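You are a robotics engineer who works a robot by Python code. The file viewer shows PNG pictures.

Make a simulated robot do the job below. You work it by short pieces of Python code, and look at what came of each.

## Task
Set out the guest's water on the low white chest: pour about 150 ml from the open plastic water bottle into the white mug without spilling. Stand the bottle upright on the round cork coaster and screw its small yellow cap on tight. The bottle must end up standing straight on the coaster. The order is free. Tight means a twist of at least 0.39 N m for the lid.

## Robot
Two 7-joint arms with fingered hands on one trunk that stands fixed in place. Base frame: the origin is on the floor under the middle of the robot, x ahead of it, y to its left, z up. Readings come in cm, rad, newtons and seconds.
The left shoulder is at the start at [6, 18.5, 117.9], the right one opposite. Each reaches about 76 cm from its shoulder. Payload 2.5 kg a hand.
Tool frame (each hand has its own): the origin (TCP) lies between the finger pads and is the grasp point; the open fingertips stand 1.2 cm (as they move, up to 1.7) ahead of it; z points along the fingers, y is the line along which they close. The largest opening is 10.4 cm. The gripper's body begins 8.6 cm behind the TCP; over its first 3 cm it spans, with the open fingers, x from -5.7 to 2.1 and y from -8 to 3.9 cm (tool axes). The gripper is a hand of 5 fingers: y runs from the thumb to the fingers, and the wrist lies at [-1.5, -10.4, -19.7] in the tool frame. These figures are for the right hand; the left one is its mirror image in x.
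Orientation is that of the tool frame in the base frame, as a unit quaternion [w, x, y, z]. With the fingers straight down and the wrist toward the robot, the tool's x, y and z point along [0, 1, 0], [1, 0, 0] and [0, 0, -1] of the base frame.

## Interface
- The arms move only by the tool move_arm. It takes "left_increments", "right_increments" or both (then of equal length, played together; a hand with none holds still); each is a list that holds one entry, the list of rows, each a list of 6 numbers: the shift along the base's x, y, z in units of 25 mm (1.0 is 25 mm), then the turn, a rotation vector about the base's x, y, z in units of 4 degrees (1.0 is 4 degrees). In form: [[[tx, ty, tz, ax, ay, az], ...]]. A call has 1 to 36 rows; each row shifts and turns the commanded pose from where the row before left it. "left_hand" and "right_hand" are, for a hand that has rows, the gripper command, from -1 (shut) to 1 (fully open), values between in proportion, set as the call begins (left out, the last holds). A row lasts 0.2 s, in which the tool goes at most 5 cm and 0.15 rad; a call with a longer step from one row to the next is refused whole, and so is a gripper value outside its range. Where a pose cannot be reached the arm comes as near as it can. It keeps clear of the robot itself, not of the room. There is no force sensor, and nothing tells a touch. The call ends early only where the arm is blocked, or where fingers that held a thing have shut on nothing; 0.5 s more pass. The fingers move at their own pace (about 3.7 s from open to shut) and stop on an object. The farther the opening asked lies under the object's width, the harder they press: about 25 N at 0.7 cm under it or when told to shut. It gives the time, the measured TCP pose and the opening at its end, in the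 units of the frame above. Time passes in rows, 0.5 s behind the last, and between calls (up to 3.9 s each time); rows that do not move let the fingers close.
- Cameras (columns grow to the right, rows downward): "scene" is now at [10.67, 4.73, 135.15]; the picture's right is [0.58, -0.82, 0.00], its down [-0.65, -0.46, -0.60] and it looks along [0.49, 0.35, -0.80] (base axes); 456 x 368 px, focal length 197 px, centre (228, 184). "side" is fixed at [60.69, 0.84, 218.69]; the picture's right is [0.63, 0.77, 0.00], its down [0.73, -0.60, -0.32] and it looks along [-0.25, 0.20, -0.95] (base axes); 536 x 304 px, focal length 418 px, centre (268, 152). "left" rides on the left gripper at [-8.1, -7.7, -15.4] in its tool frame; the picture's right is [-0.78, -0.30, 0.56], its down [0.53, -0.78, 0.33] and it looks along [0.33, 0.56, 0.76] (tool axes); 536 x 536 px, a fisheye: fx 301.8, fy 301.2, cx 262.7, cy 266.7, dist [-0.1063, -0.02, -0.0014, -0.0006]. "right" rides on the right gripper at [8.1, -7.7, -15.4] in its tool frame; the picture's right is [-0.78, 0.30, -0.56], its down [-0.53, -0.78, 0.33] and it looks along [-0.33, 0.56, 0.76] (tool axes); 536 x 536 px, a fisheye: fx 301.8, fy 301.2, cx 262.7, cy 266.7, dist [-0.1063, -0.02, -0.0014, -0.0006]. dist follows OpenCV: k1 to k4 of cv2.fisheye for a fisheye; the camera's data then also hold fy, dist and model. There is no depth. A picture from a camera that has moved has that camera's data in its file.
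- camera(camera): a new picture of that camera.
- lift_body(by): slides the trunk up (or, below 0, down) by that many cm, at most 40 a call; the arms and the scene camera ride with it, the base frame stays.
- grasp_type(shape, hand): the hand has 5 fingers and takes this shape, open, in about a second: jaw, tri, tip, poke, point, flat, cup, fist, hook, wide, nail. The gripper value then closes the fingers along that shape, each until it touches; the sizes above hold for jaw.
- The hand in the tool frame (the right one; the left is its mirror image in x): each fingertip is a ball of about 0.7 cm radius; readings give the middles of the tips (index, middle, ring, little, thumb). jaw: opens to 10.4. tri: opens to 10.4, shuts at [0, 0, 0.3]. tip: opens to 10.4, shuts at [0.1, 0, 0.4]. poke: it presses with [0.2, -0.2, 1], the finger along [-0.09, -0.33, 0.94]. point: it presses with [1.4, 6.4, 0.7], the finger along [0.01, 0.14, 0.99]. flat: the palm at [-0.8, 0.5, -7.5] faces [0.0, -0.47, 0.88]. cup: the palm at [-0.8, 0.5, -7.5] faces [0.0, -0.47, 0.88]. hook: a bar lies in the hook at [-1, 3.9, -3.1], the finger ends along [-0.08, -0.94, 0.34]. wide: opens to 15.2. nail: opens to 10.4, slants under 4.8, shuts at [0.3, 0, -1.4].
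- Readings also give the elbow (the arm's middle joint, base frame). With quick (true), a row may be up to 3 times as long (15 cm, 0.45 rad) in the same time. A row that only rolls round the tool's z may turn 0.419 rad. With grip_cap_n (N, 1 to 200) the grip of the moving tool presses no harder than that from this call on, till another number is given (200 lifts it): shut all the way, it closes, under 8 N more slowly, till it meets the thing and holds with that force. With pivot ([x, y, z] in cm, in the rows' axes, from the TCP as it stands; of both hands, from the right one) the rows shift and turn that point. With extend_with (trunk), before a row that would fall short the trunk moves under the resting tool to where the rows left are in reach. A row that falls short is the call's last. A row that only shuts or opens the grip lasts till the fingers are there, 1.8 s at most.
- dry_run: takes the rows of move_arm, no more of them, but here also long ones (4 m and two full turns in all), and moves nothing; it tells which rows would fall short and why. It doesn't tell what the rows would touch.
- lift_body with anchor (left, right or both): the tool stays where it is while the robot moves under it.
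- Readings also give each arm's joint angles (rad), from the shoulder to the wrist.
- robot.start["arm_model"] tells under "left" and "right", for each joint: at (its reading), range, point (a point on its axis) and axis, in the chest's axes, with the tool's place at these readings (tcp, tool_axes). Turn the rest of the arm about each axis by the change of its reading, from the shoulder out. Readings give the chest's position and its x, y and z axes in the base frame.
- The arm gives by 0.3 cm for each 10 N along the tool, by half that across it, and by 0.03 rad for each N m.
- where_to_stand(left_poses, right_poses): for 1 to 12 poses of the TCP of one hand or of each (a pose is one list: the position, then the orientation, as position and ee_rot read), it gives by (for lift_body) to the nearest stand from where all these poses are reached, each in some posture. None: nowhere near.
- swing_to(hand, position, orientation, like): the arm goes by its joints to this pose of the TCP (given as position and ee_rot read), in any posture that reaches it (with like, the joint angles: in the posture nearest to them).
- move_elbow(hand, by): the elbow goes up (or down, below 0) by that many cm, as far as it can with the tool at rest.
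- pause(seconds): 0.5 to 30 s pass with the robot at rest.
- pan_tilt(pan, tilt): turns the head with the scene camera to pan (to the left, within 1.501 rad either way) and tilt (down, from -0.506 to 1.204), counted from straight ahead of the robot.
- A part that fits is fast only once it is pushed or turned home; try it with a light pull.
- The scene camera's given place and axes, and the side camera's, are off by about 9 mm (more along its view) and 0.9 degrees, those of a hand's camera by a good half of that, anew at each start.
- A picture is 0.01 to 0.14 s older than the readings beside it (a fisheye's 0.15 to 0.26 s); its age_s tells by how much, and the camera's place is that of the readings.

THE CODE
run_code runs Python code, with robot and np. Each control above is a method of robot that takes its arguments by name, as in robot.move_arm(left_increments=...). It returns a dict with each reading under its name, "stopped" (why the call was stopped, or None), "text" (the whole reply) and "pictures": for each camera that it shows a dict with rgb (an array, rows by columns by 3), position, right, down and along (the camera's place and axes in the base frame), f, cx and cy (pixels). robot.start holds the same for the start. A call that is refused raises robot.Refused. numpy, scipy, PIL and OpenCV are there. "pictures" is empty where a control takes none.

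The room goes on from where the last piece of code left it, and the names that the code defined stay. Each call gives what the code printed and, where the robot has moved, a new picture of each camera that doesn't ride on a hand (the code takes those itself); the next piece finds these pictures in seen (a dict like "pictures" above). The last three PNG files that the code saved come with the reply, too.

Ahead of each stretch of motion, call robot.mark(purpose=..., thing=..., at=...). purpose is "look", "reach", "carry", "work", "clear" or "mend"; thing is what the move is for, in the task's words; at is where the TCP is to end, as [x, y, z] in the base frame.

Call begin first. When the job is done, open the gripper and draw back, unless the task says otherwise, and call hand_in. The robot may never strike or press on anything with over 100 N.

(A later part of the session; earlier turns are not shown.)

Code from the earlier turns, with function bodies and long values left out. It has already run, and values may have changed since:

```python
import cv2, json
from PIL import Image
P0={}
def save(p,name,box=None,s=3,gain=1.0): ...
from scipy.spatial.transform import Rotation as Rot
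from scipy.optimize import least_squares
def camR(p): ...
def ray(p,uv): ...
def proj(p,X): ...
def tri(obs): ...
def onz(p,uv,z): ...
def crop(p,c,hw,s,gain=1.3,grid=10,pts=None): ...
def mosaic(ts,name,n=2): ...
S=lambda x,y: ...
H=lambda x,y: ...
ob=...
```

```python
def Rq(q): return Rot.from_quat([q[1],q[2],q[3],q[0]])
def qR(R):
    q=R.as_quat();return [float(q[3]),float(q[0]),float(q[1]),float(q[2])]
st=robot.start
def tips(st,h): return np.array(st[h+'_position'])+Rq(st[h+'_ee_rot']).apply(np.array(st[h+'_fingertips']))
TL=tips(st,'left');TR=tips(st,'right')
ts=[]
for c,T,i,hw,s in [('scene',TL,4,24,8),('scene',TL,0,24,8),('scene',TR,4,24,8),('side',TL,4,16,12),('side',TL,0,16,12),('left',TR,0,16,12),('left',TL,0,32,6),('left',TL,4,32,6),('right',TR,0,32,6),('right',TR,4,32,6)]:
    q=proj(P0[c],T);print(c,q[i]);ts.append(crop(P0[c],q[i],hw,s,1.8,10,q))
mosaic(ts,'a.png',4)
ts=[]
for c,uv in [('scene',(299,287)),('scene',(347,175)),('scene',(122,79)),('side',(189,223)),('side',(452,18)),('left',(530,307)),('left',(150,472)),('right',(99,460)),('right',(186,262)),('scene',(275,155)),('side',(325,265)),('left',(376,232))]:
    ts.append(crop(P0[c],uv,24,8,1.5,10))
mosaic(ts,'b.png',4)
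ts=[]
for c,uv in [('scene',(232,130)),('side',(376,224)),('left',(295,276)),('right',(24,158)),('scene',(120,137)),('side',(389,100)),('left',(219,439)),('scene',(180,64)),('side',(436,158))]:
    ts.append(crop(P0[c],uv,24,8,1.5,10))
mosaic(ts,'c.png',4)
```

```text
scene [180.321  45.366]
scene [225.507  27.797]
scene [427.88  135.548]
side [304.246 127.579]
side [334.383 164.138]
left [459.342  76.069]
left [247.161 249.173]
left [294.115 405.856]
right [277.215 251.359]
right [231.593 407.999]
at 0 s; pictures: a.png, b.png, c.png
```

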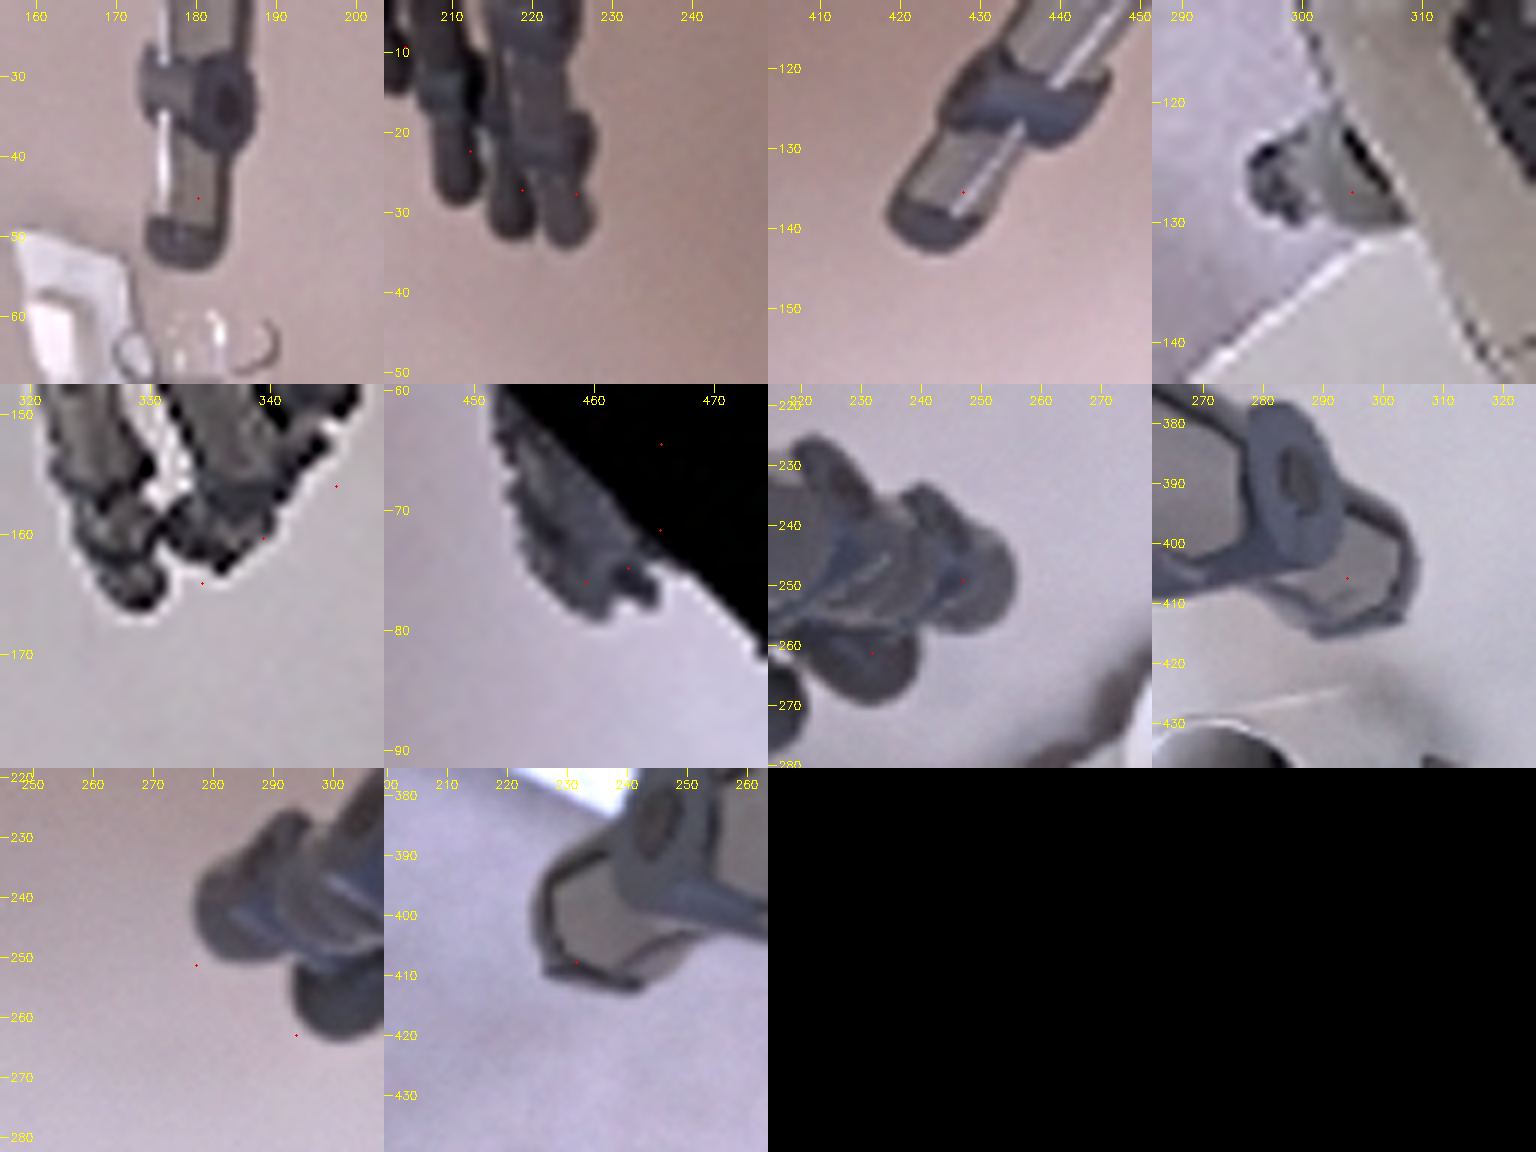

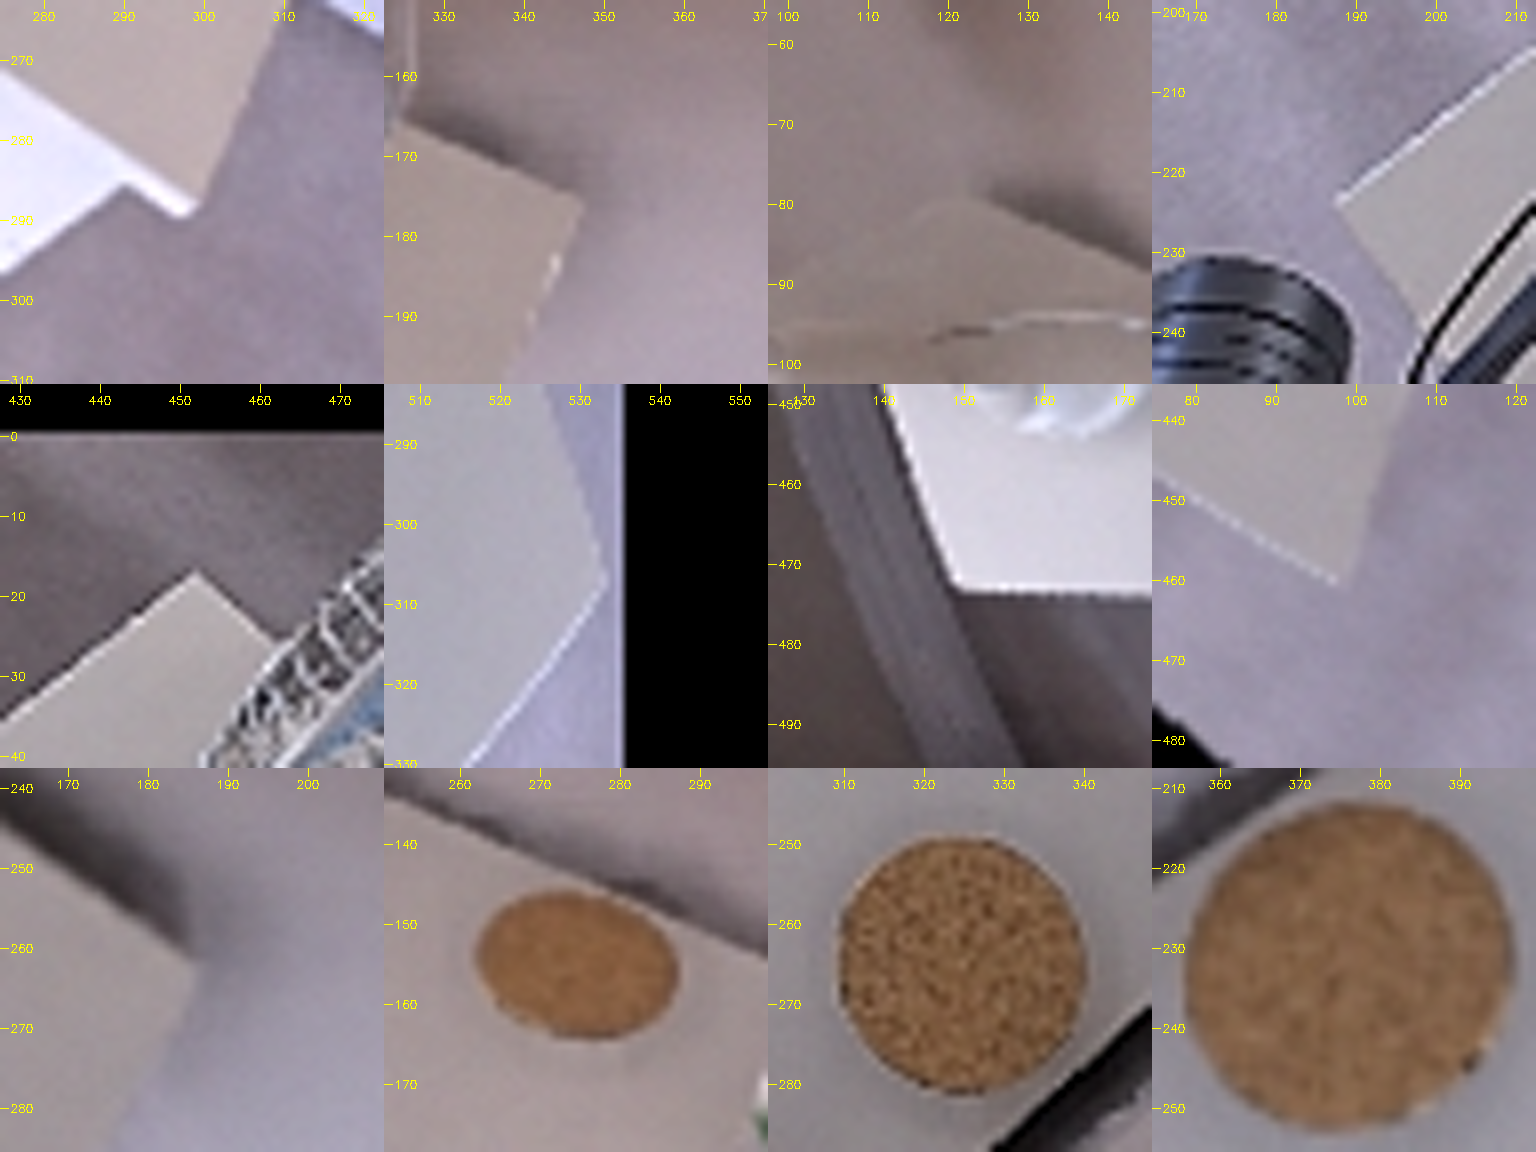

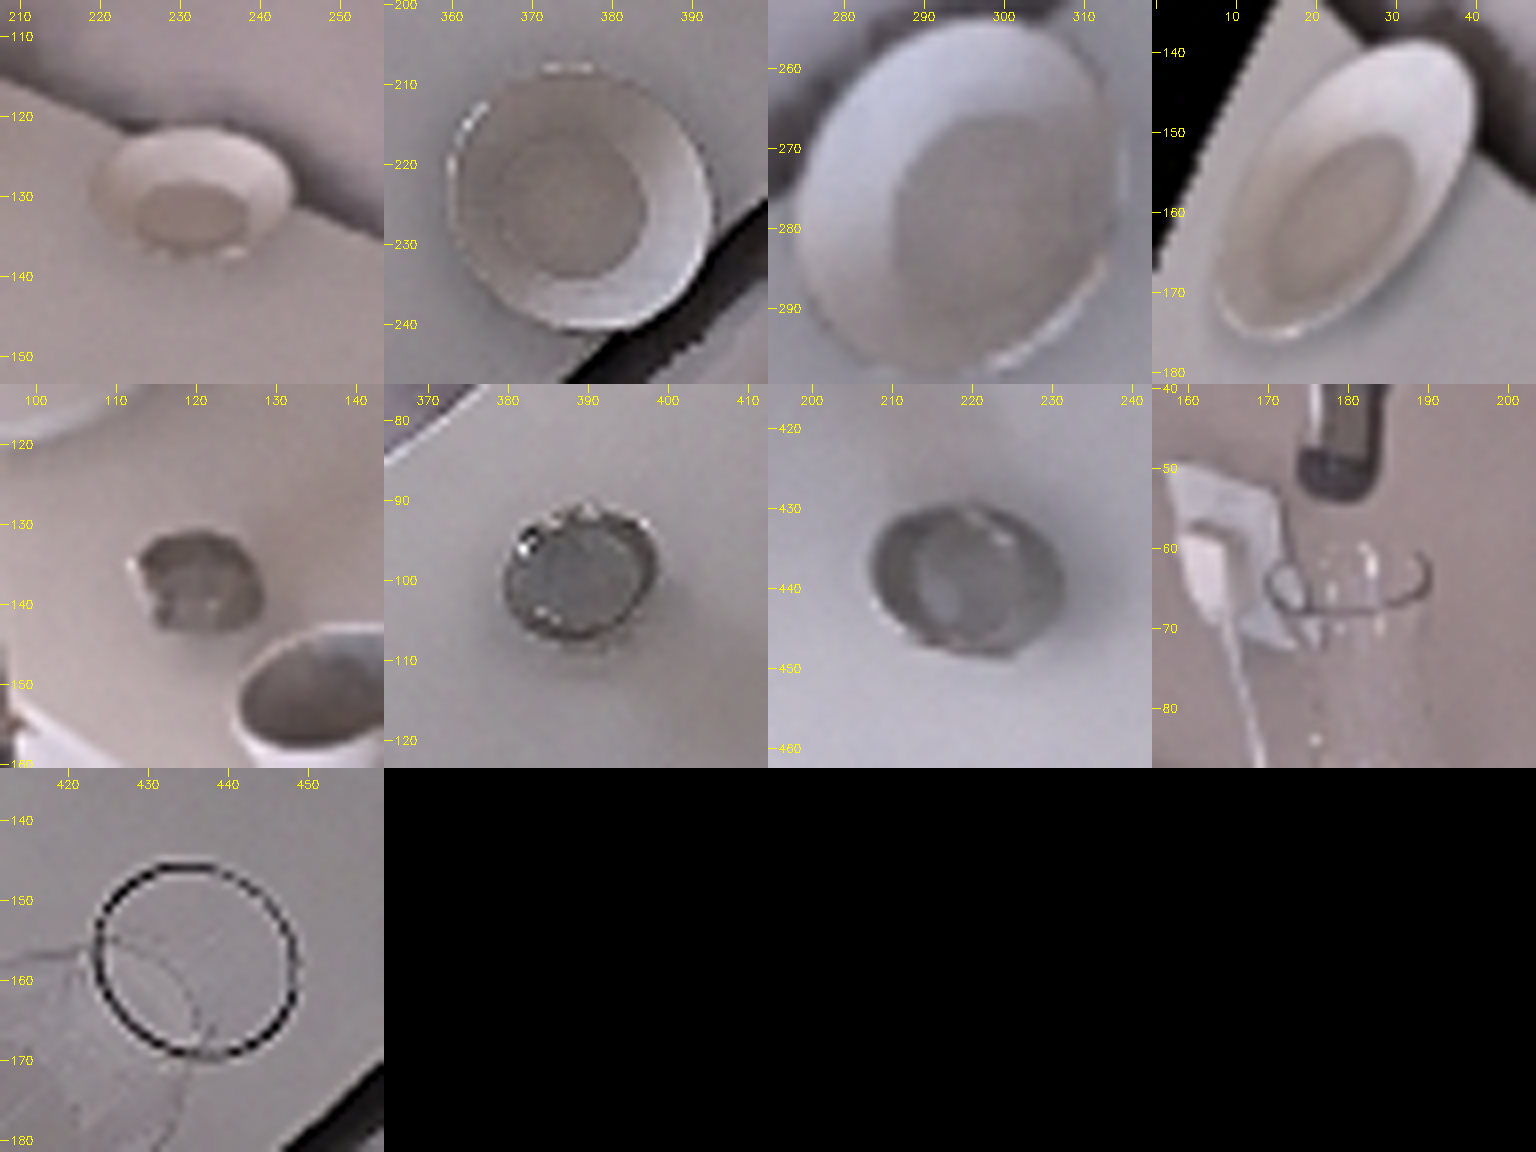

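```python
PIC={('0',c):P0[c] for c in P0}
OBS=[]  # (pickey,name,uv,sigma)
def add(n,t='0',sg=0.6,**k):
    for c,uv in k.items(): OBS.append(((t,c),n,np.array(uv,float),sg))
add('cap',scene=(282.7,217.7),side=(243.1,235.6),left=(481.6,281.6),right=(61.1,362.7))
add('coaster',scene=(274.8,154.7),side=(324.7,265.2),left=(376.4,232.0),right=(68.5,210.7))
add('ring',scene=(323.0,142.6),side=(275.4,271.1),left=(437.0,171.2),right=(107.4,241.6))
add('mouth',sg=0.9,scene=(324.7,139.2),side=(275.5,271),left=(436.2,166.5),right=(108.1,236.3))
add('water',sg=0.8,scene=(312.7,163.7),side=(274.7,272.3),left=(440.8,197.2),right=(102.2,264.6))
add('FR',scene=(299.4,287.3),side=(187.7,224),left=(533.6,307),right=(98.7,461))
add('BR',scene=(348,175.5),right=(186.3,261.8))
add('FL',side=(451.9,16.7),left=(148.7,473))
add('BL',sg=1.5,scene=(122,78.5))
add('mug',scene=(136.4,150.1),left=(273.6,445.4),side=(341.5,113.0))
add('dish',scene=(231.4,129),side=(376.2,224.2),left=(294.6,276.4),right=(23.8,157))
add('dishb',scene=(231.3,132.6),side=(375,224.8),right=(23,160.8))
add('lid',sg=1.3,scene=(120.3,137),side=(389.1,99.4),left=(219.5,439))
add('carafe',sg=1,scene=(180,64),side=(436.2,157.5))
KNOWN={}
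for i in range(5): KNOWN['L%d'%i]=TL[i];KNOWN['R%d'%i]=TR[i]
add('L0',sg=1,scene=(224.2,30.6),side=(328.7,163.9),left=(247,248.8))
add('L1',sg=1,scene=(217.5,29.6),side=(334.8,160.6),left=(231.2,261.3))
add('L2',sg=1,scene=(210.7,25.5))
add('L4',sg=2,scene=(178.9,48.5),left=(295,404.5))
add('R4',sg=2,scene=(425.3,137.3),right=(234.5,401))
add('R0',sg=1,right=(285.7,242),left=(458.3,75.3))
add('R1',sg=1,right=(301.6,255.3))
CAMS=['scene','side','left','right']
CAL={c:np.zeros(6) for c in CAMS}
def corr(p,c,cal=None):
    cal=CAL[c] if cal is None else cal
    R=camR(p);u,_,vt=np.linalg.svd(R);R=u@vt
    q=dict(p);q['position']=np.array(p['position'])+R@cal[:3]
    R=R@Rot.from_rotvec(cal[3:]).as_matrix()
    q['right'],q['down'],q['along']=R.T
    return q
def constraints(X):
    r=[(X[k][2]-X['FR'][2])/0.05 for k in['BR','FL','BL']]
    r+=[(X['coaster'][2]-X['FR'][2]-0.45)/0.2,(X['cap'][2]-X['FR'][2]-1.3)/0.3,(X['dishb'][2]-X['FR'][2]-0.5)/0.3]
    r+=list((X['FL']+X['BR']-X['FR']-X['BL'])[:2]/0.1)+[np.dot(X['FL']-X['FR'],X['BR']-X['FR'])/130/0.1]
    r+=list((X['ring']-X['mouth'])[:2]/0.02)+list((X['ring']-X['water'])[:2]/0.02)
    return r
def BA(show=True):
    names=sorted({o[1] for o in OBS})
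    X0=[]
    for n in names:
        o=[(PIC[a],uv) for a,m,uv,_ in OBS if m==n]
        X0.append(KNOWN[n] if n in KNOWN else tri(o)[0] if len(o)>1 else onz(*o[0],79))
    def un(x): return {c:x[6*i:6*i+6] for i,c in enumerate(CAMS)},{n:x[24+3*i:27+3*i] for i,n in enumerate(names)}
    def f(x):
        cal,X=un(x);pc={k:corr(PIC[k],k[1],cal[k[1]]) for k in {o[0] for o in OBS}}
        r=[]
        for a,n,uv,s in OBS: r+=list((proj(pc[a],X[n])-uv)/s)
        for c in CAMS:
            k=1 if c in('scene','side') else 0.6
            r+=list(cal[c]/(k*np.array([.6,.6,.9,.011,.011,.011])))
        for n in names:
            if n in KNOWN: r+=list((X[n]-KNOWN[n])/0.1)
        return np.array(r+constraints(X))
    s=least_squares(f,np.r_[np.zeros(24),np.ravel(X0)],loss='soft_l1',f_scale=2,x_scale='jac')
    cal,X=un(s.x);sd=np.sqrt(np.diag(np.linalg.inv(s.jac.T@s.jac)));sc,sX=un(sd)
    CAL.update(cal)
    if show:
        print('cost',s.cost,len(s.fun)-len(s.x))
        for c in CAMS: print(c,cal[c][:3],np.degrees(cal[c][3:]))
        for n in names:
            if n not in KNOWN: print(n,X[n],sX[n])
        for i,(a,n,uv,sg) in enumerate(OBS):
            if np.abs(s.fun[2*i:2*i+2]).max()>1.5: print('res',a,n,s.fun[2*i:2*i+2]*sg)
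    return X
X=BA()
```

```text
cost 19.061112183925808 87
scene [-0.104 -0.445  0.005] [-0.001  0.401  0.308]
side [ 0.191 -0.414  0.071] [-0.373  0.677 -0.07 ]
left [ 0.13  -0.113 -0.448] [-0.262 -0.301  0.13 ]
right [-0.241  0.621 -0.182] [ 0.    -0.794 -0.616]
BL [ 72.841 123.508  80.439] [0.547 0.926 0.455]
BR [72.88  -4.629 80.44 ] [0.372 0.22  0.455]
FL [ 28.459 123.475  80.439] [0.434 0.897 0.454]
FR [28.496 -4.662 80.439] [0.181 0.216 0.452]
cap [43.114  7.119 81.726] [0.175 0.154 0.46 ]
carafe [ 63.94   62.737 104.944] [0.357 0.483 0.48 ]
coaster [66.906 21.472 80.783] [0.289 0.169 0.464]
dish [68.015 42.718 82.723] [0.326 0.277 0.53 ]
dishb [68.025 42.877 81.045] [0.317 0.31  0.496]
lid [38.527 78.179 81.898] [0.373 0.922 0.972]
mouth [ 58.764   7.191 101.22 ] [0.177 0.112 0.287]
mug [33.312 57.553 89.64 ] [0.225 0.39  0.477]
ring [58.764  7.19  99.939] [0.177 0.112 0.276]
water [58.765  7.192 91.962] [0.178 0.113 0.361]
at 0 s; pictures: none, as the robot has not moved
```

```python
C0={c:corr(P0[c],c) for c in CAMS}
def sil(p,uv,ax,d_ax=(0,0,1)):
    o,d=ray(p,uv);a=np.array(ax,float);e=np.array(d_ax,float)
    n=np.cross(d,e);n/=np.linalg.norm(n);r=np.dot(o-a,n)
    A=np.array([d,-e]).T;t=np.linalg.lstsq(A,a-o,rcond=None)[0]
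    return round(r,2),round(t[1],2)
def rectify(p,base,e=(0,0,1),W=6,h0=-4,h1=24,s=30,gain=1.4):
    base=np.array(base,float);e=np.array(e,float);n=np.cross(base-p['position'],e);n/=np.linalg.norm(n)
    rr,hh=np.meshgrid(np.arange(-W*s,W*s)/s,h1-np.arange((h1-h0)*s)/s)
    q=proj(p,base+rr[...,None]*n+hh[...,None]*e).astype(np.float32)
    t=cv2.remap(p['rgb'],q[...,0],q[...,1],cv2.INTER_CUBIC);t=np.clip(t*gain,0,255).astype(np.uint8)
    for h in range(int(h0),int(h1)):
        y=int((h1-h)*s);cv2.line(t,(0,y),(10,y),(255,255,0));cv2.putText(t,str(h),(12,y+4),0,.4,(255,255,0))
    for r in range(-W,W): cv2.line(t,((r+W)*s,0),((r+W)*s,25 if r==0 else 10),(255,255,0))
    return t
def topview(p,c,W=6,s=30,gain=1.4,rs=()):
    xx,yy=np.meshgrid(np.arange(-W*s,W*s)/s,np.arange(-W*s,W*s)/s)
    q=proj(p,np.array(c)+np.stack([-yy,-xx,0*xx],-1)).astype(np.float32)
    t=cv2.remap(p['rgb'],q[...,0],q[...,1],cv2.INTER_CUBIC);t=np.clip(t*gain,0,255).astype(np.uint8)
    for r in range(-W,W): cv2.line(t,((r+W)*s,0),((r+W)*s,20 if r==0 else 10),(255,255,0));cv2.line(t,(0,(r+W)*s),(20 if r==0 else 10,(r+W)*s),(255,255,0))
    for r in rs:
        for a in np.arange(0,6.28,.15): cv2.circle(t,(int(round(W*s+r*s*np.cos(a))),int(round(W*s+r*s*np.sin(a)))),1,(255,0,0),-1)
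    return t
def circ(c,r,n=48,e=None):
    a=np.linspace(0,2*np.pi,n,endpoint=False);v=r*np.stack([np.cos(a),np.sin(a),0*a],1)
    if e is not None: v=Rot.align_vectors([e],[[0,0,1]])[0].apply(v)
    return np.array(c)+v
T=X['FR'][2];B=np.r_[X['ring'][:2],T]
mosaic([rectify(C0[c],B) for c in['scene','left']]+[rectify(C0[c],np.r_[X['mug'][:2],T]) for c in['scene','left']],'a.png',4)
mosaic([topview(C0[c],X['water'],rs=[3]) for c in CAMS]+[topview(C0[c],X['mug'],rs=[3.5]) for c in CAMS[:3]]+[topview(C0['left'],X['coaster'],rs=[5])]+[topview(C0['right'],X['mouth'],3,60,rs=[1.2]),topview(C0['left'],X['mouth'],3,60,rs=[1.2]),topview(C0['right'],X['cap'],3,60,rs=[1.5]),topview(C0['left'],X['cap'],3,60,rs=[1.5])],'b.png',4)
```

```text
at 0 s; pictures: a.png, b.png
```

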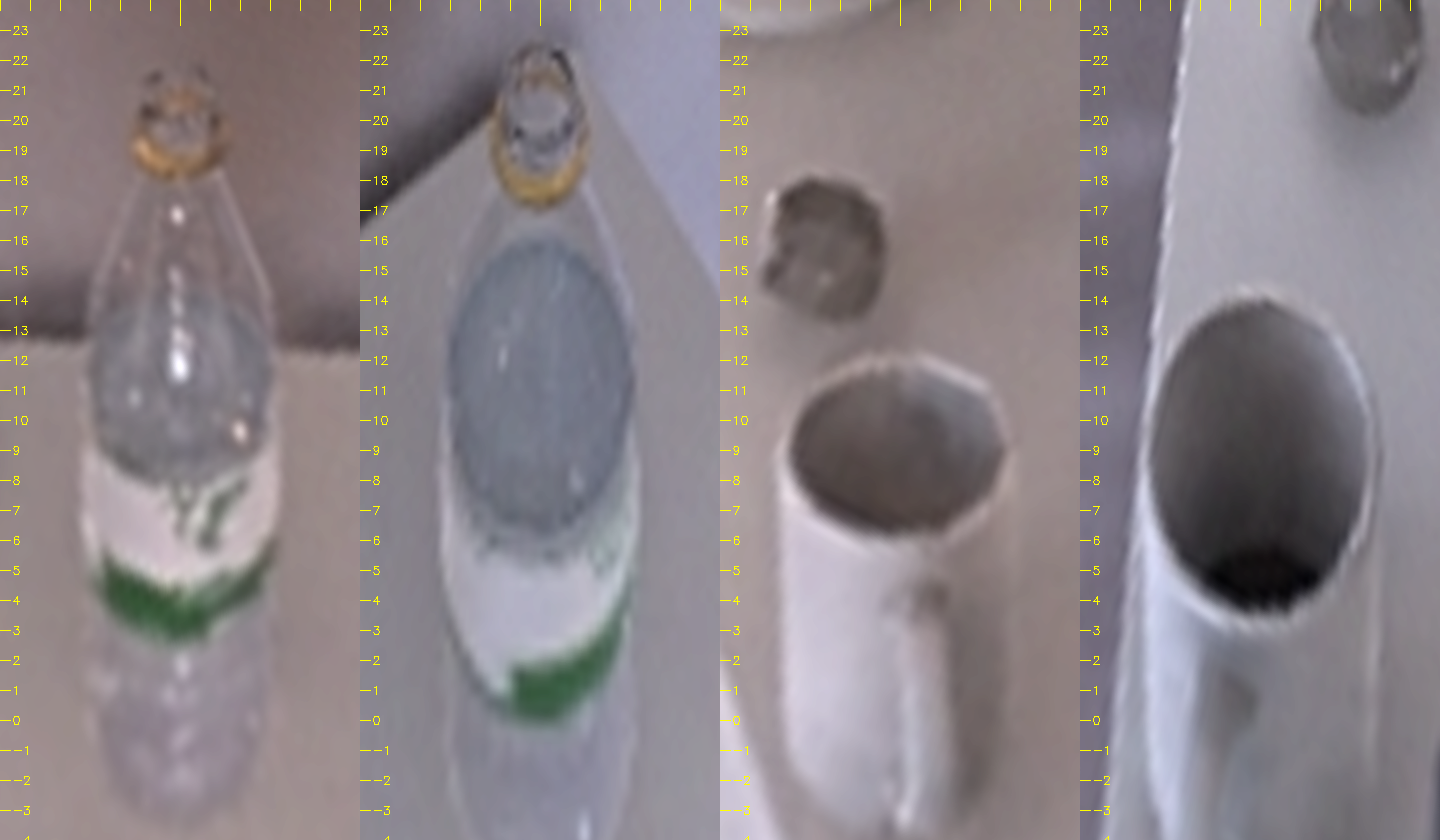

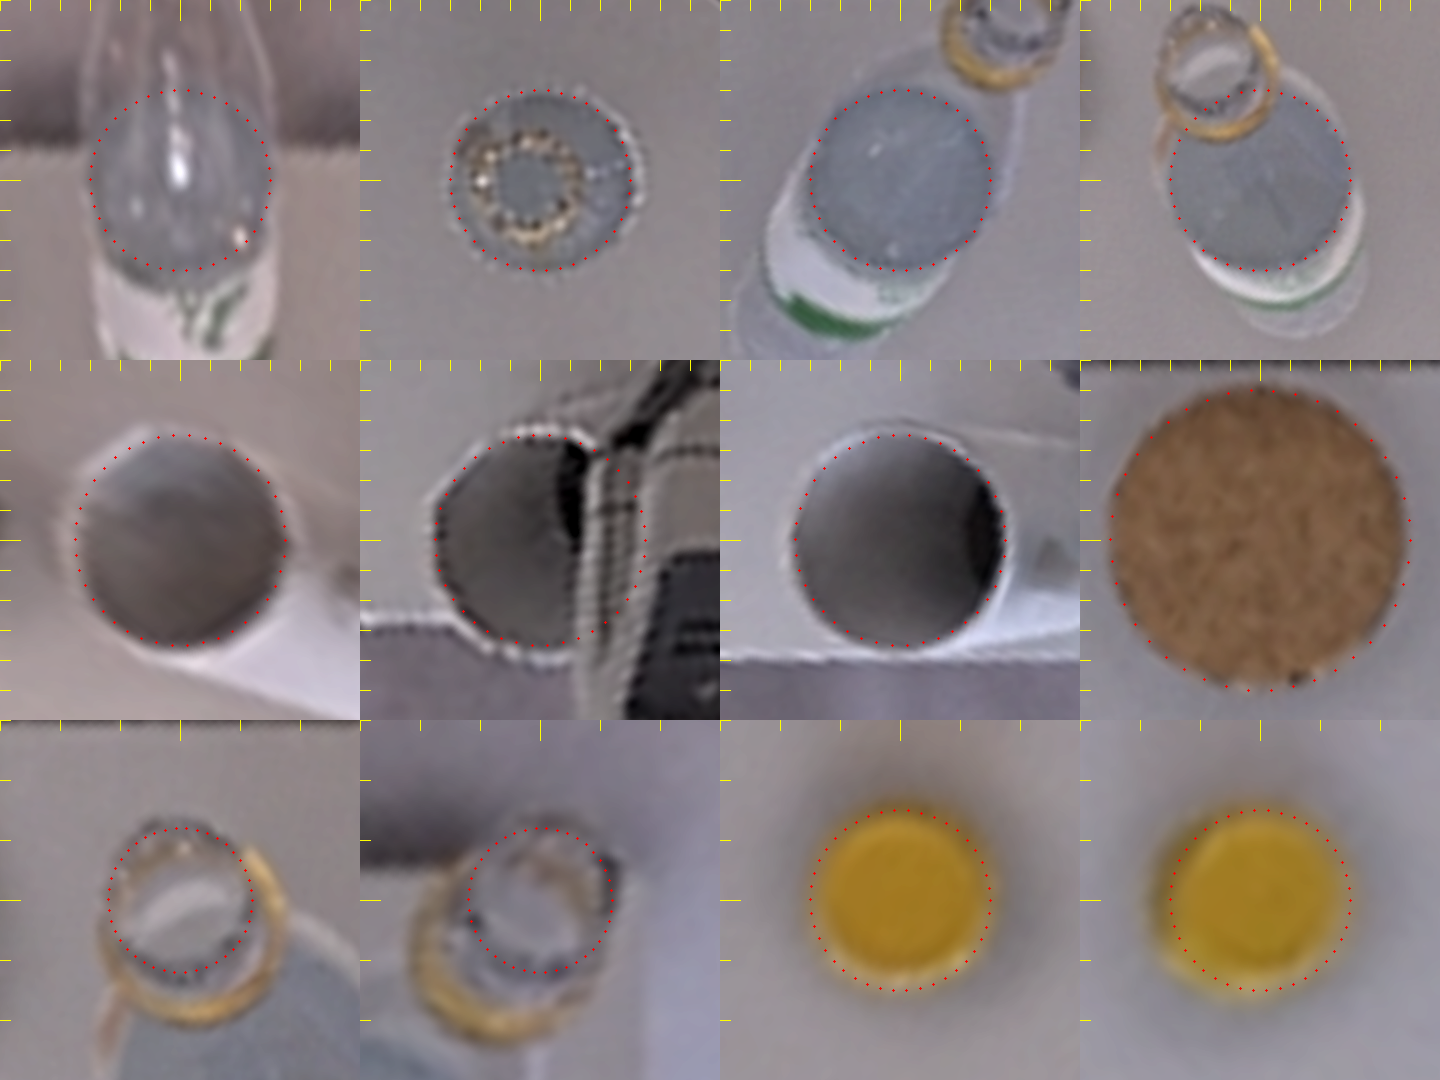

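```python
AM=robot.start['arm_model']
def fk(h,q,cz=117.9):
    m=AM[h];R=np.eye(3);t=np.zeros(3);pts=[]
    for i in range(7):
        p=np.array(m['point'][i]);a=np.array(m['axis'][i]);a=a/np.linalg.norm(a)
        pts.append(R@p+t+[0,0,cz])
        Ri=Rot.from_rotvec(a*(q[i]-m['at'][i])).as_matrix()
        t=R@(p-Ri@p)+t;R=R@Ri
    return R@np.array(m['tcp'])+t+[0,0,cz],Rot.from_matrix(R@np.array(m['tool_axes']).T),np.array(pts)
def ik(h,p,R,q0,cz=117.9):
    lo,hi=np.array(AM[h]['range']).T;q0=np.clip(q0,lo+1e-3,hi-1e-3)
    def f(q):
        a,b,_=fk(h,q,cz);return np.r_[a-p,30*(b*R.inv()).as_rotvec(),0.3*(q-q0),0.1*((q-(lo+hi)/2)/(hi-lo)*2)**3]
    s=least_squares(f,q0,bounds=(lo,hi));return s.x,np.linalg.norm(s.fun[:6])
def Rside(phi):
    a=np.radians(phi);z=np.array([np.cos(a),np.sin(a),0]);x=np.array([0,0,-1.]);return Rot.from_matrix(np.array([x,np.cross(z,x),z]).T)
def Rdown(psi):
    a=np.radians(psi);y=np.array([np.cos(a),np.sin(a),0]);z=np.array([0,0,-1.]);return Rot.from_matrix(np.array([np.cross(y,z),y,z]).T)
CMD={h:(np.array(st[h+'_position']),Rq(st[h+'_ee_rot'])) for h in['left','right']}
LAST=st
def rows(h,path,start=None):
    p,R=start or CMD[h];out=[]
    for q,Q in path:
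        out.append([float(v) for v in np.r_[(np.array(q)-p)/2.5,np.degrees((Q*R.inv()).as_rotvec())/4]]);p,R=np.array(q),Q
    return out
def ease(n):
    t=np.arange(1,n+1)/n;return t*t*(3-2*t)
def slerp(A,Bq,s): return Rot.from_rotvec((Bq*A.inv()).as_rotvec()*s)*A
def bez(ps,s):
    ps=[np.array(p,float) for p in ps]
    while len(ps)>1: ps=[a*(1-s)+b*s for a,b in zip(ps,ps[1:])]
    return ps[0]
def line(a,b,n,via=()):
    return [(bez([a[0],*via,b[0]],s),slerp(a[1],b[1],s)) for s in ease(n)]
def chk(h,path,start=None):
    r=np.array(rows(h,path,start));print(h,len(r),'max step cm',np.linalg.norm(r[:,:3],axis=1).max()*2.5,'rad',np.radians(np.linalg.norm(r[:,3:],axis=1).max()*4))
def pose(h,r=None):
    r=r or LAST;return np.array(r[h+'_position']),Rq(r[h+'_ee_rot'])
def go(left=None,right=None,quiet=False,**kw):
    global LAST
    a={}
    n=max(len(left or []),len(right or []))
    for h,pa in(('left',left),('right',right)):
        if pa: a[h+'_increments']=[rows(h,pa+[pa[-1]]*(n-len(pa)))]
    r=robot.move_arm(**a,**kw);LAST=r
    if r['stopped']: print('STOPPED',r['stopped'],r['text'])
    for h,pa in(('left',left),('right',right)):
        if pa:
            CMD[h]=(np.array(pa[-1][0],float),pa[-1][1]);p,R=pose(h)
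            if not quiet: print(r['time_s'],h,p,'err',p-CMD[h][0],np.degrees((R*CMD[h][1].inv()).as_rotvec()),'open',r[h+'_opening'],'q',r.get(h+'_joint angles'),'elbow',r.get(h+'_elbow'),'chest',r.get('chest position'))
    return r
def sim(h,path,q=None,every=3):
    q=np.array(LAST[h+'_joint angles']) if q is None else q
    for i,(p,R) in enumerate(path):
        q,e=ik(h,p,R,q,LAST['chest position'][2])
        if i%every==0 or i==len(path)-1 or e>.2:
            pts=fk(h,q,LAST['chest position'][2])[2];print(i,np.round(p,1),np.round(q,2),round(e,2),'elb',np.round(pts[3]),'wr',np.round(pts[5]))
    return q
print('socket',tri([(C0['scene'],np.array((167,61.))),(C0['side'],np.array((497.,150)))]))
Rg=Rside(-50);pg=B+[0,0,9.5]+Rg.apply([0,0,1.2]);ppre=pg-Rg.apply([0,0,8.5])+[0,0,1]
path=line(CMD['left'],(ppre,Rg),20,via=[ppre-Rg.apply([0,0,10])+[0,0,6]])
chk('left',path);q=sim('left',path+[(pg,Rg)])
print(robot.dry_run(left_increments=[rows('left',path+line((ppre,Rg),(pg,Rg),5))])['text'])
print(robot.where_to_stand(right_poses=[[66.9,21.5,101.5]+qR(Rdown(25))])['text'])
```

```text
socket (array([74.426, 82.419, 98.316]), [array([-0.4, -0.1]), array([-0.1,  0.5])])
left 20 max step cm 3.276418467407126 rad 0.12599319635884337
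0 [ 42.3  32.1 123. ] [ 1.69  1.08 -0.7   1.65  1.35 -1.97  0.43] 0.0 elb [ 20.  42. 121.] wr [ 32.  34. 143.]
3 [ 43.4  29.9 118.1] [ 1.5   1.26 -0.73  1.84  1.46 -1.67  0.62] 0.0 elb [ 16.  44. 119.] wr [ 32.  34. 137.]
6 [ 45.4  26.  110.1] [ 1.2   1.49 -0.86  2.07  1.44 -1.06  0.93] 0.0 elb [ 10.  45. 118.] wr [ 31.  33. 126.]
9 [ 47.9  21.5 102.1] [ 0.89  1.5  -1.06  2.15  0.85 -0.47  1.61] 0.01 elb [  9.  45. 116.] wr [ 31.  31. 113.]
12 [50.5 17.4 95.9] [ 0.2   1.11 -0.59  2.01 -0.07 -0.35  2.34] 0.0 elb [ 10.  42. 106.] wr [ 32.  28. 102.]
15 [52.7 14.4 92.4] [ 0.01  0.59 -0.33  1.78 -0.3  -0.15  2.29] 0.0 elb [ 8. 33. 95.] wr [33. 24. 93.]
18 [54.  12.9 91. ] [-0.    0.32 -0.22  1.62 -0.33  0.02  2.2 ] 0.0 elb [ 8. 26. 92.] wr [33. 21. 90.]
20 [59.5  6.3 89.9] [ 0.21  0.05 -0.22  1.32 -0.4   0.06  2.07] 0.0 elb [13. 20. 92.] wr [39. 15. 88.]
every row is in reach
left fingertips at the last pose, as now bent (base frame): [[64.1, 9.8, 90.6], [64.3, 9.8, 88.9], [64.1, 10.1, 87.2], [62.6, 11.4, 85.7], [55.1, 2.3, 90.0]]
by: None
at 0 s; pictures: scene, side
```

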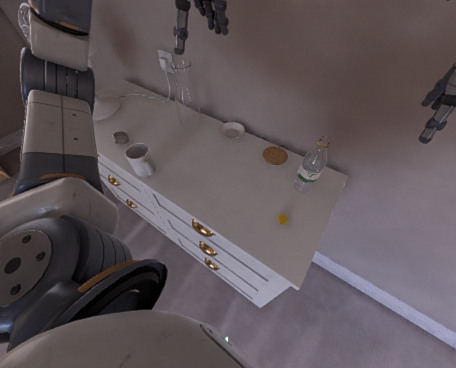

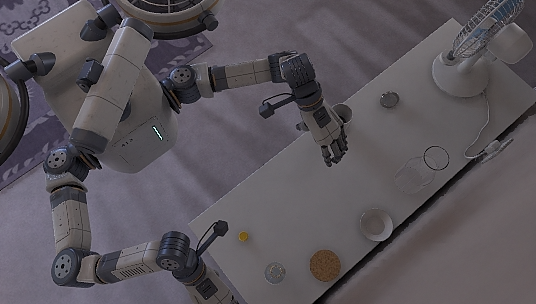

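```python
Rg=Rside(-55);pg=B+[0,0,10]+Rg.apply([0,0,1.2]);ppre=pg-Rg.apply([0,0,7.5])+[0,0,1]
path=line(CMD['left'],(ppre,Rg),20,via=[ppre-Rg.apply([0,0,10])+[0,0,6]])
chk('left',path)
robot.mark(purpose='reach',thing='plastic water bottle',at=pg.tolist())
go(left=path)
RD={'0':st}
def snap(t,cams=CAMS):
    global LAST
    out={}
    for c in cams:
        r=robot.camera(camera=c);PIC[(t,c)]=r['pictures'][c];out[c]=corr(r['pictures'][c],c)
        if 'left_position' in r: LAST=r
    RD[t]=LAST
    return out
C1=snap('1')
save(C1['left'],'a.png',None,2,1.3)
mosaic([rectify(C1['left'],B,s=40),rectify(C1['scene'],B,s=40)],'b.png')
```

```text
left 20 max step cm 3.279285594440198 rad 0.12399235847085166
4.3 left [55.03 12.41 91.49] err [-0.12   0.059  0.051] [ 0.078  0.325 -0.159] open 10.35 q [0.096, 0.438, -0.332, 1.564, 0.049, 0.052, 1.965] elbow [10.3, 29.46, 93.34] chest [-0.03, 0.02, 117.8]
at 4 s; pictures: scene, side, a.png, b.png
```

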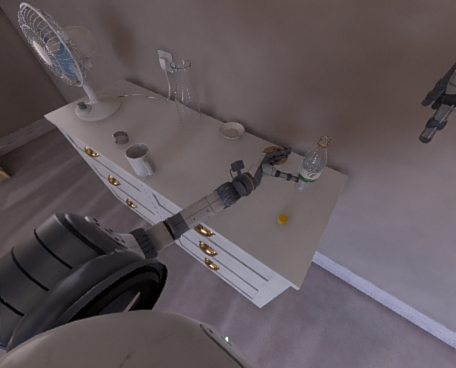

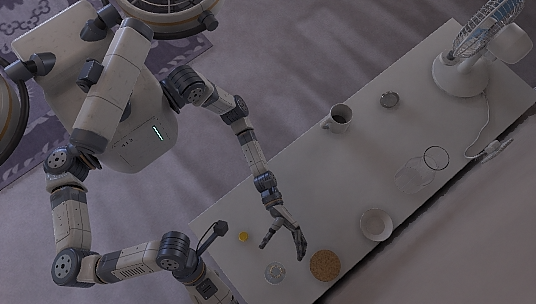

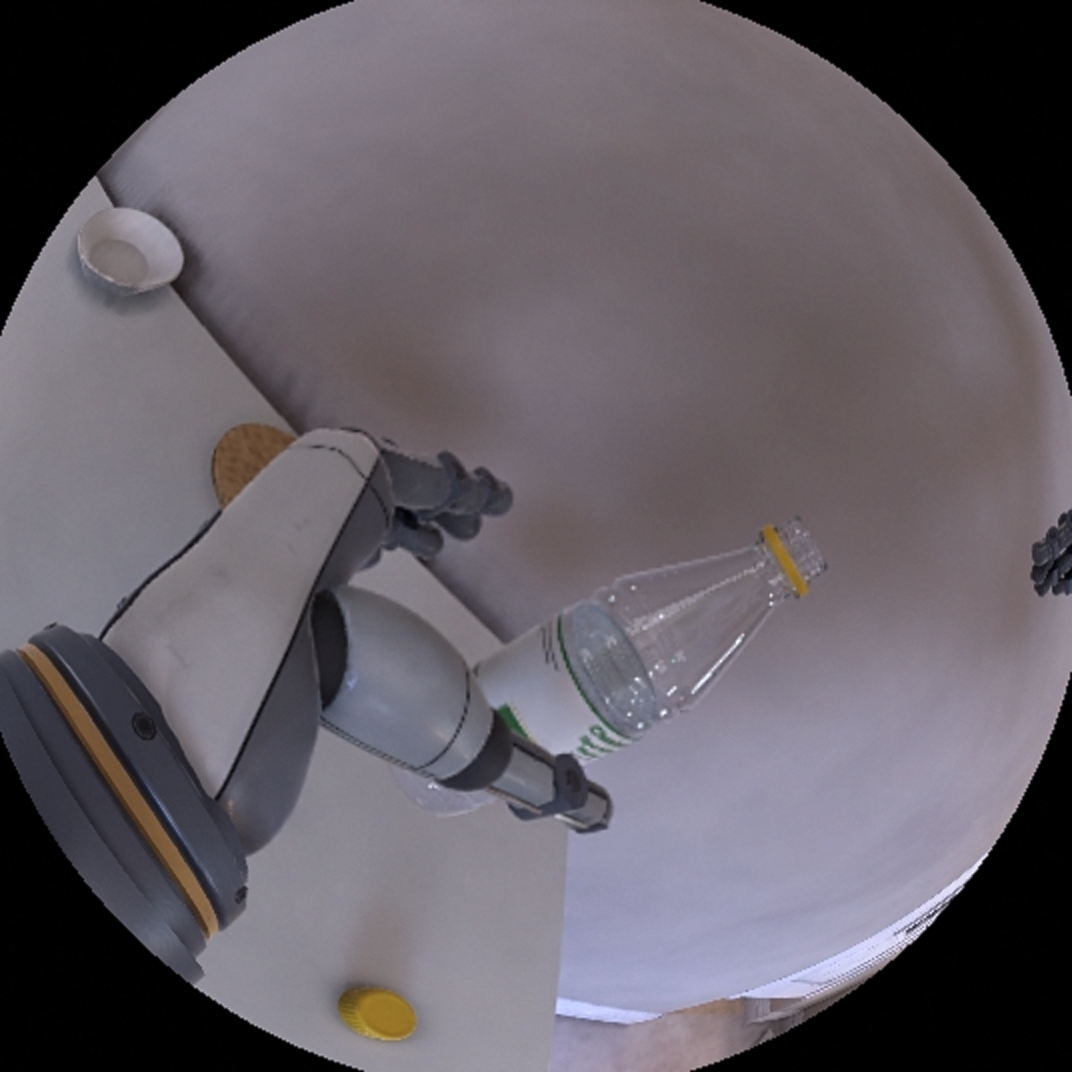

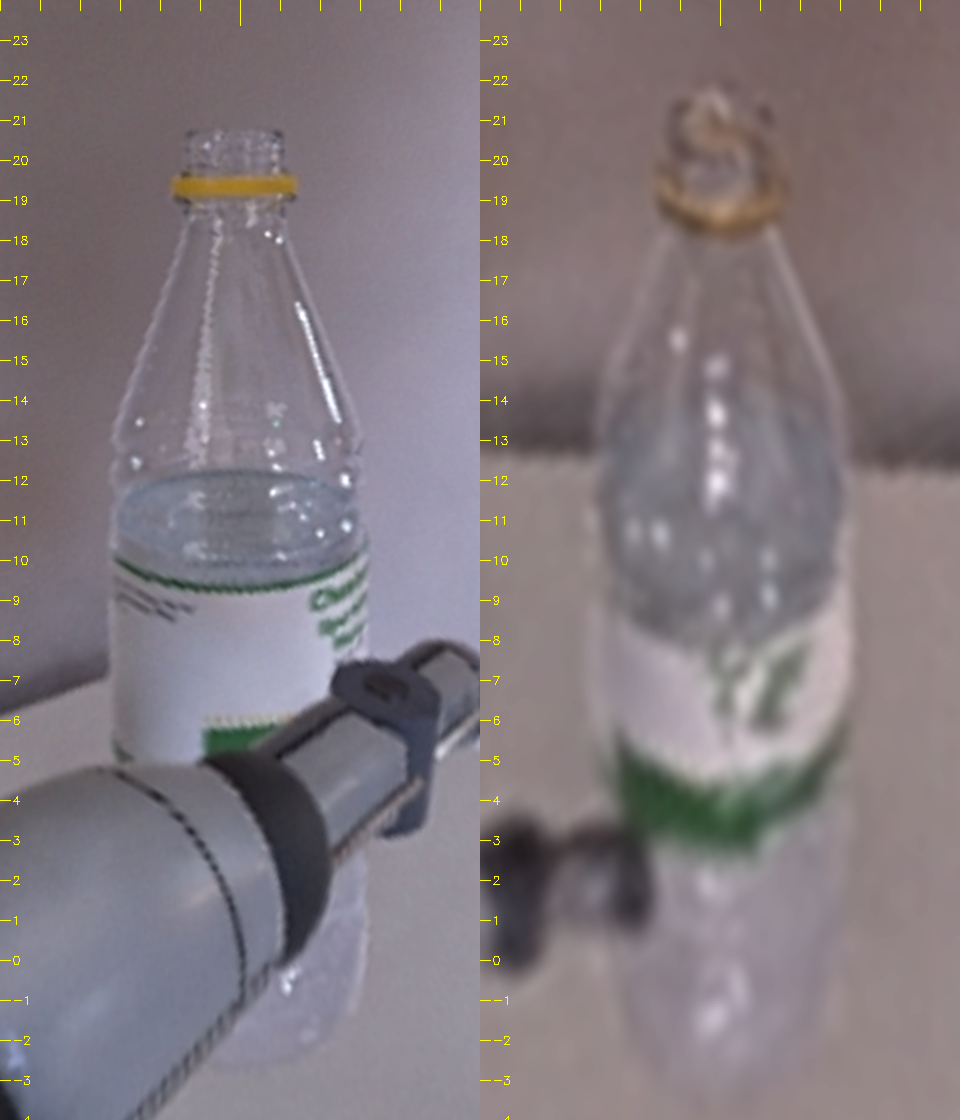

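```python
def rectpt(p,base,r,h,e=(0,0,1)):
    base=np.array(base,float);e=np.array(e,float);n=np.cross(base-p['position'],e);n/=np.linalg.norm(n)
    return proj(p,base+r*n+h*e)
add('ring','1',left=rectpt(C1['left'],B,-0.14,19.35))
add('mouth','1',left=rectpt(C1['left'],B,-0.14,20.7))
add('water','1',left=rectpt(C1['left'],B,-0.07,11.4))
TL1=tips(RD['1'],'left')
mosaic([crop(C1['left'],(189,506),24,10,1.4,10,proj(C1['left'],circ(X['cap'],1.5))),crop(C1['left'],(65,125),30,8,1.4,10,proj(C1['left'],[X['dish'],X['dishb']])),crop(C1['left'],(130,235),30,8,1.4,10,proj(C1['left'],circ(X['coaster'],5))),
 crop(C1['side'],proj(C1['side'],pose('left')[0]),30,8,1.6,10,proj(C1['side'],TL1)),crop(C1['right'],proj(C1['right'],pose('left')[0]),60,4,1.6,10,proj(C1['right'],TL1)),crop(C1['side'],(338,118),20,12,1.6,5)],'a.png',3)
def avg(c,n=8):
    ps=[robot.camera(camera=c)['pictures'][c] for i in range(n)]
    q=corr(ps[0],c);q['rgb']=np.mean([p['rgb'] for p in ps],0).round().astype(np.uint8);return q
E={c:avg(c,4) for c in['scene','side']}
print(np.abs(E['scene']['rgb'].astype(int)-C1['scene']['rgb']).mean(),robot.camera(camera='side')['text'])
```

```text
0.6461293065090262 taken
at 4 s; pictures: a.png
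```

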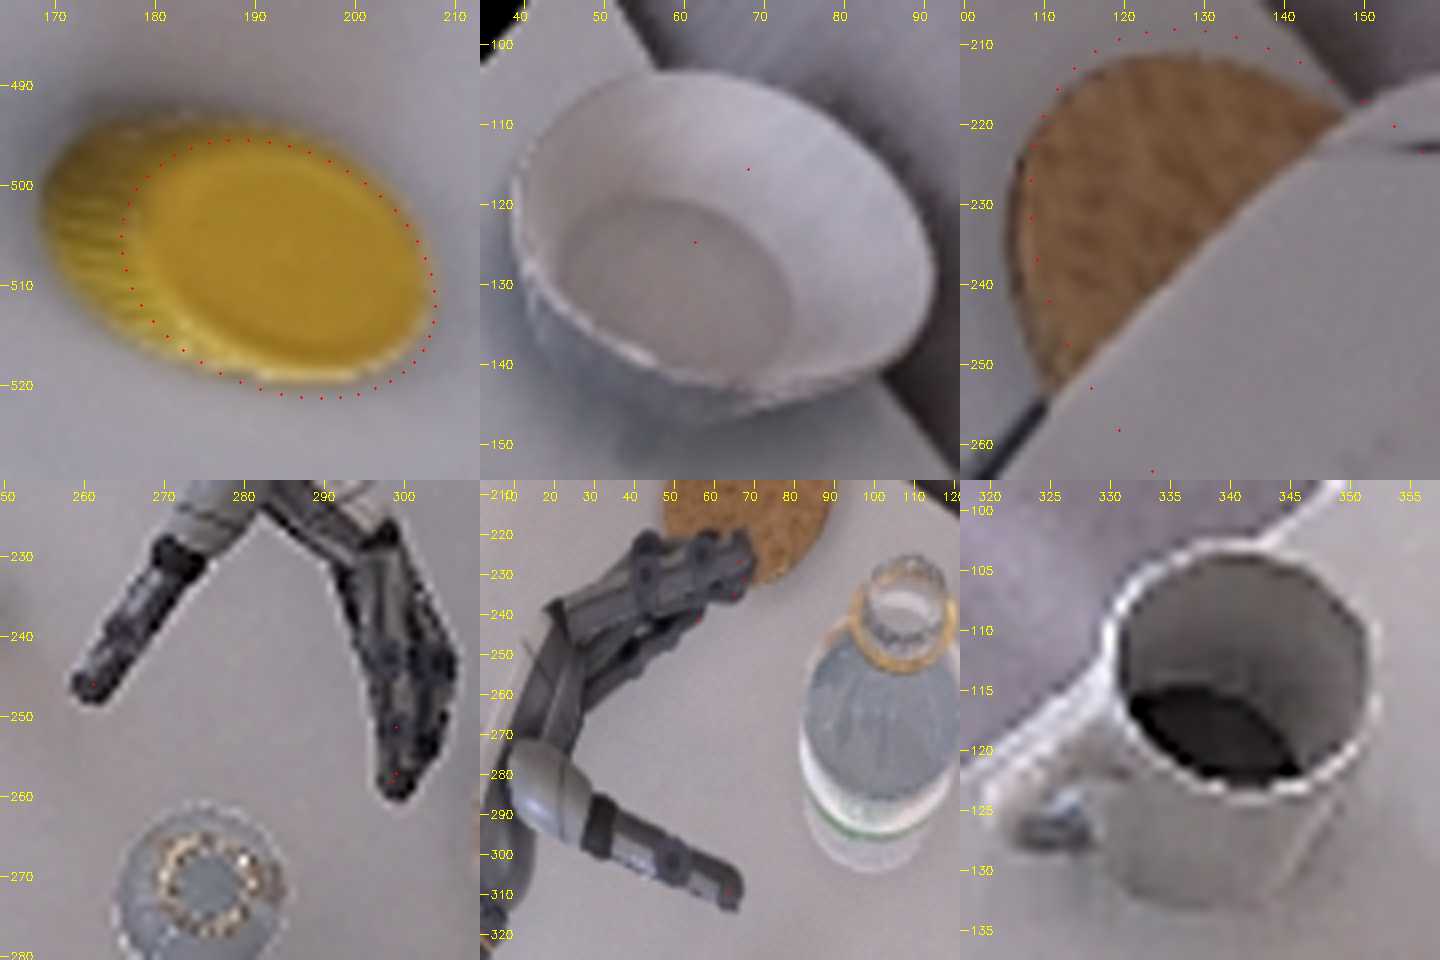

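```python
add('cap','1',sg=1,left=(192.4,507.1));add('dish','1',sg=1,left=(65.2,122.6));add('dishb','1',sg=1,left=(59.4,130.2))
OBS[:]=[o for o in OBS if not(o[0]==('0','side') and o[1]=='mug')];add('mug',side=(341.1,113.2))
KNOWN['L0_1']=TL1[0];KNOWN['L4_1']=TL1[4]
add('L0_1','1',sg=1,side=(299,258));add('L4_1','1',sg=1,side=(261,246))
X=BA()
T=X['FR'][2];B=np.r_[X['ring'][:2],T]
C1={c:corr(PIC[('1',c)],c) for c in CAMS};C0={c:corr(P0[c],c) for c in CAMS}
mosaic([rectify(C1['left'],B,s=50,W=5,h0=-3,h1=22,gain=1.6),rectify(C0['scene'],B,s=50,W=5,h0=-3,h1=22)],'b.png')
```

```text
cost 28.848169818219286 103
scene [-0.145 -0.605 -0.164] [-0.273  0.343  0.406]
side [-0.145 -0.487 -0.624] [-0.361  0.863  0.035]
left [ 0.166 -0.081 -0.624] [-0.237 -0.427  0.278]
right [-0.333  0.569 -0.164] [-0.116 -0.616 -0.661]
BL [ 73.313 124.738  79.945] [0.444 0.656 0.243]
BR [73.126 -4.809 79.946] [0.268 0.154 0.242]
FL [ 28.541 124.784  79.949] [0.356 0.639 0.242]
FR [28.353 -4.766 79.947] [0.152 0.154 0.238]
cap [43.123  7.076 81.427] [0.127 0.119 0.201]
carafe [ 64.233  63.205 104.604] [0.322 0.433 0.448]
coaster [67.121 21.521 80.291] [0.196 0.132 0.267]
dish [68.582 43.19  81.547] [0.229 0.191 0.264]
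dishb [68.349 43.201 80.216] [0.227 0.22  0.244]
lid [38.601 78.969 81.364] [0.338 0.887 0.951]
mouth [ 58.822   7.187 101.154] [0.102 0.066 0.09 ]
mug [33.273 57.892 89.406] [0.188 0.352 0.439]
ring [58.822  7.183 99.798] [0.102 0.065 0.089]
water [58.822  7.182 91.777] [0.103 0.067 0.101]
res ('0', 'scene') dish [0.309 1.205]
at 4 s; pictures: b.png
```

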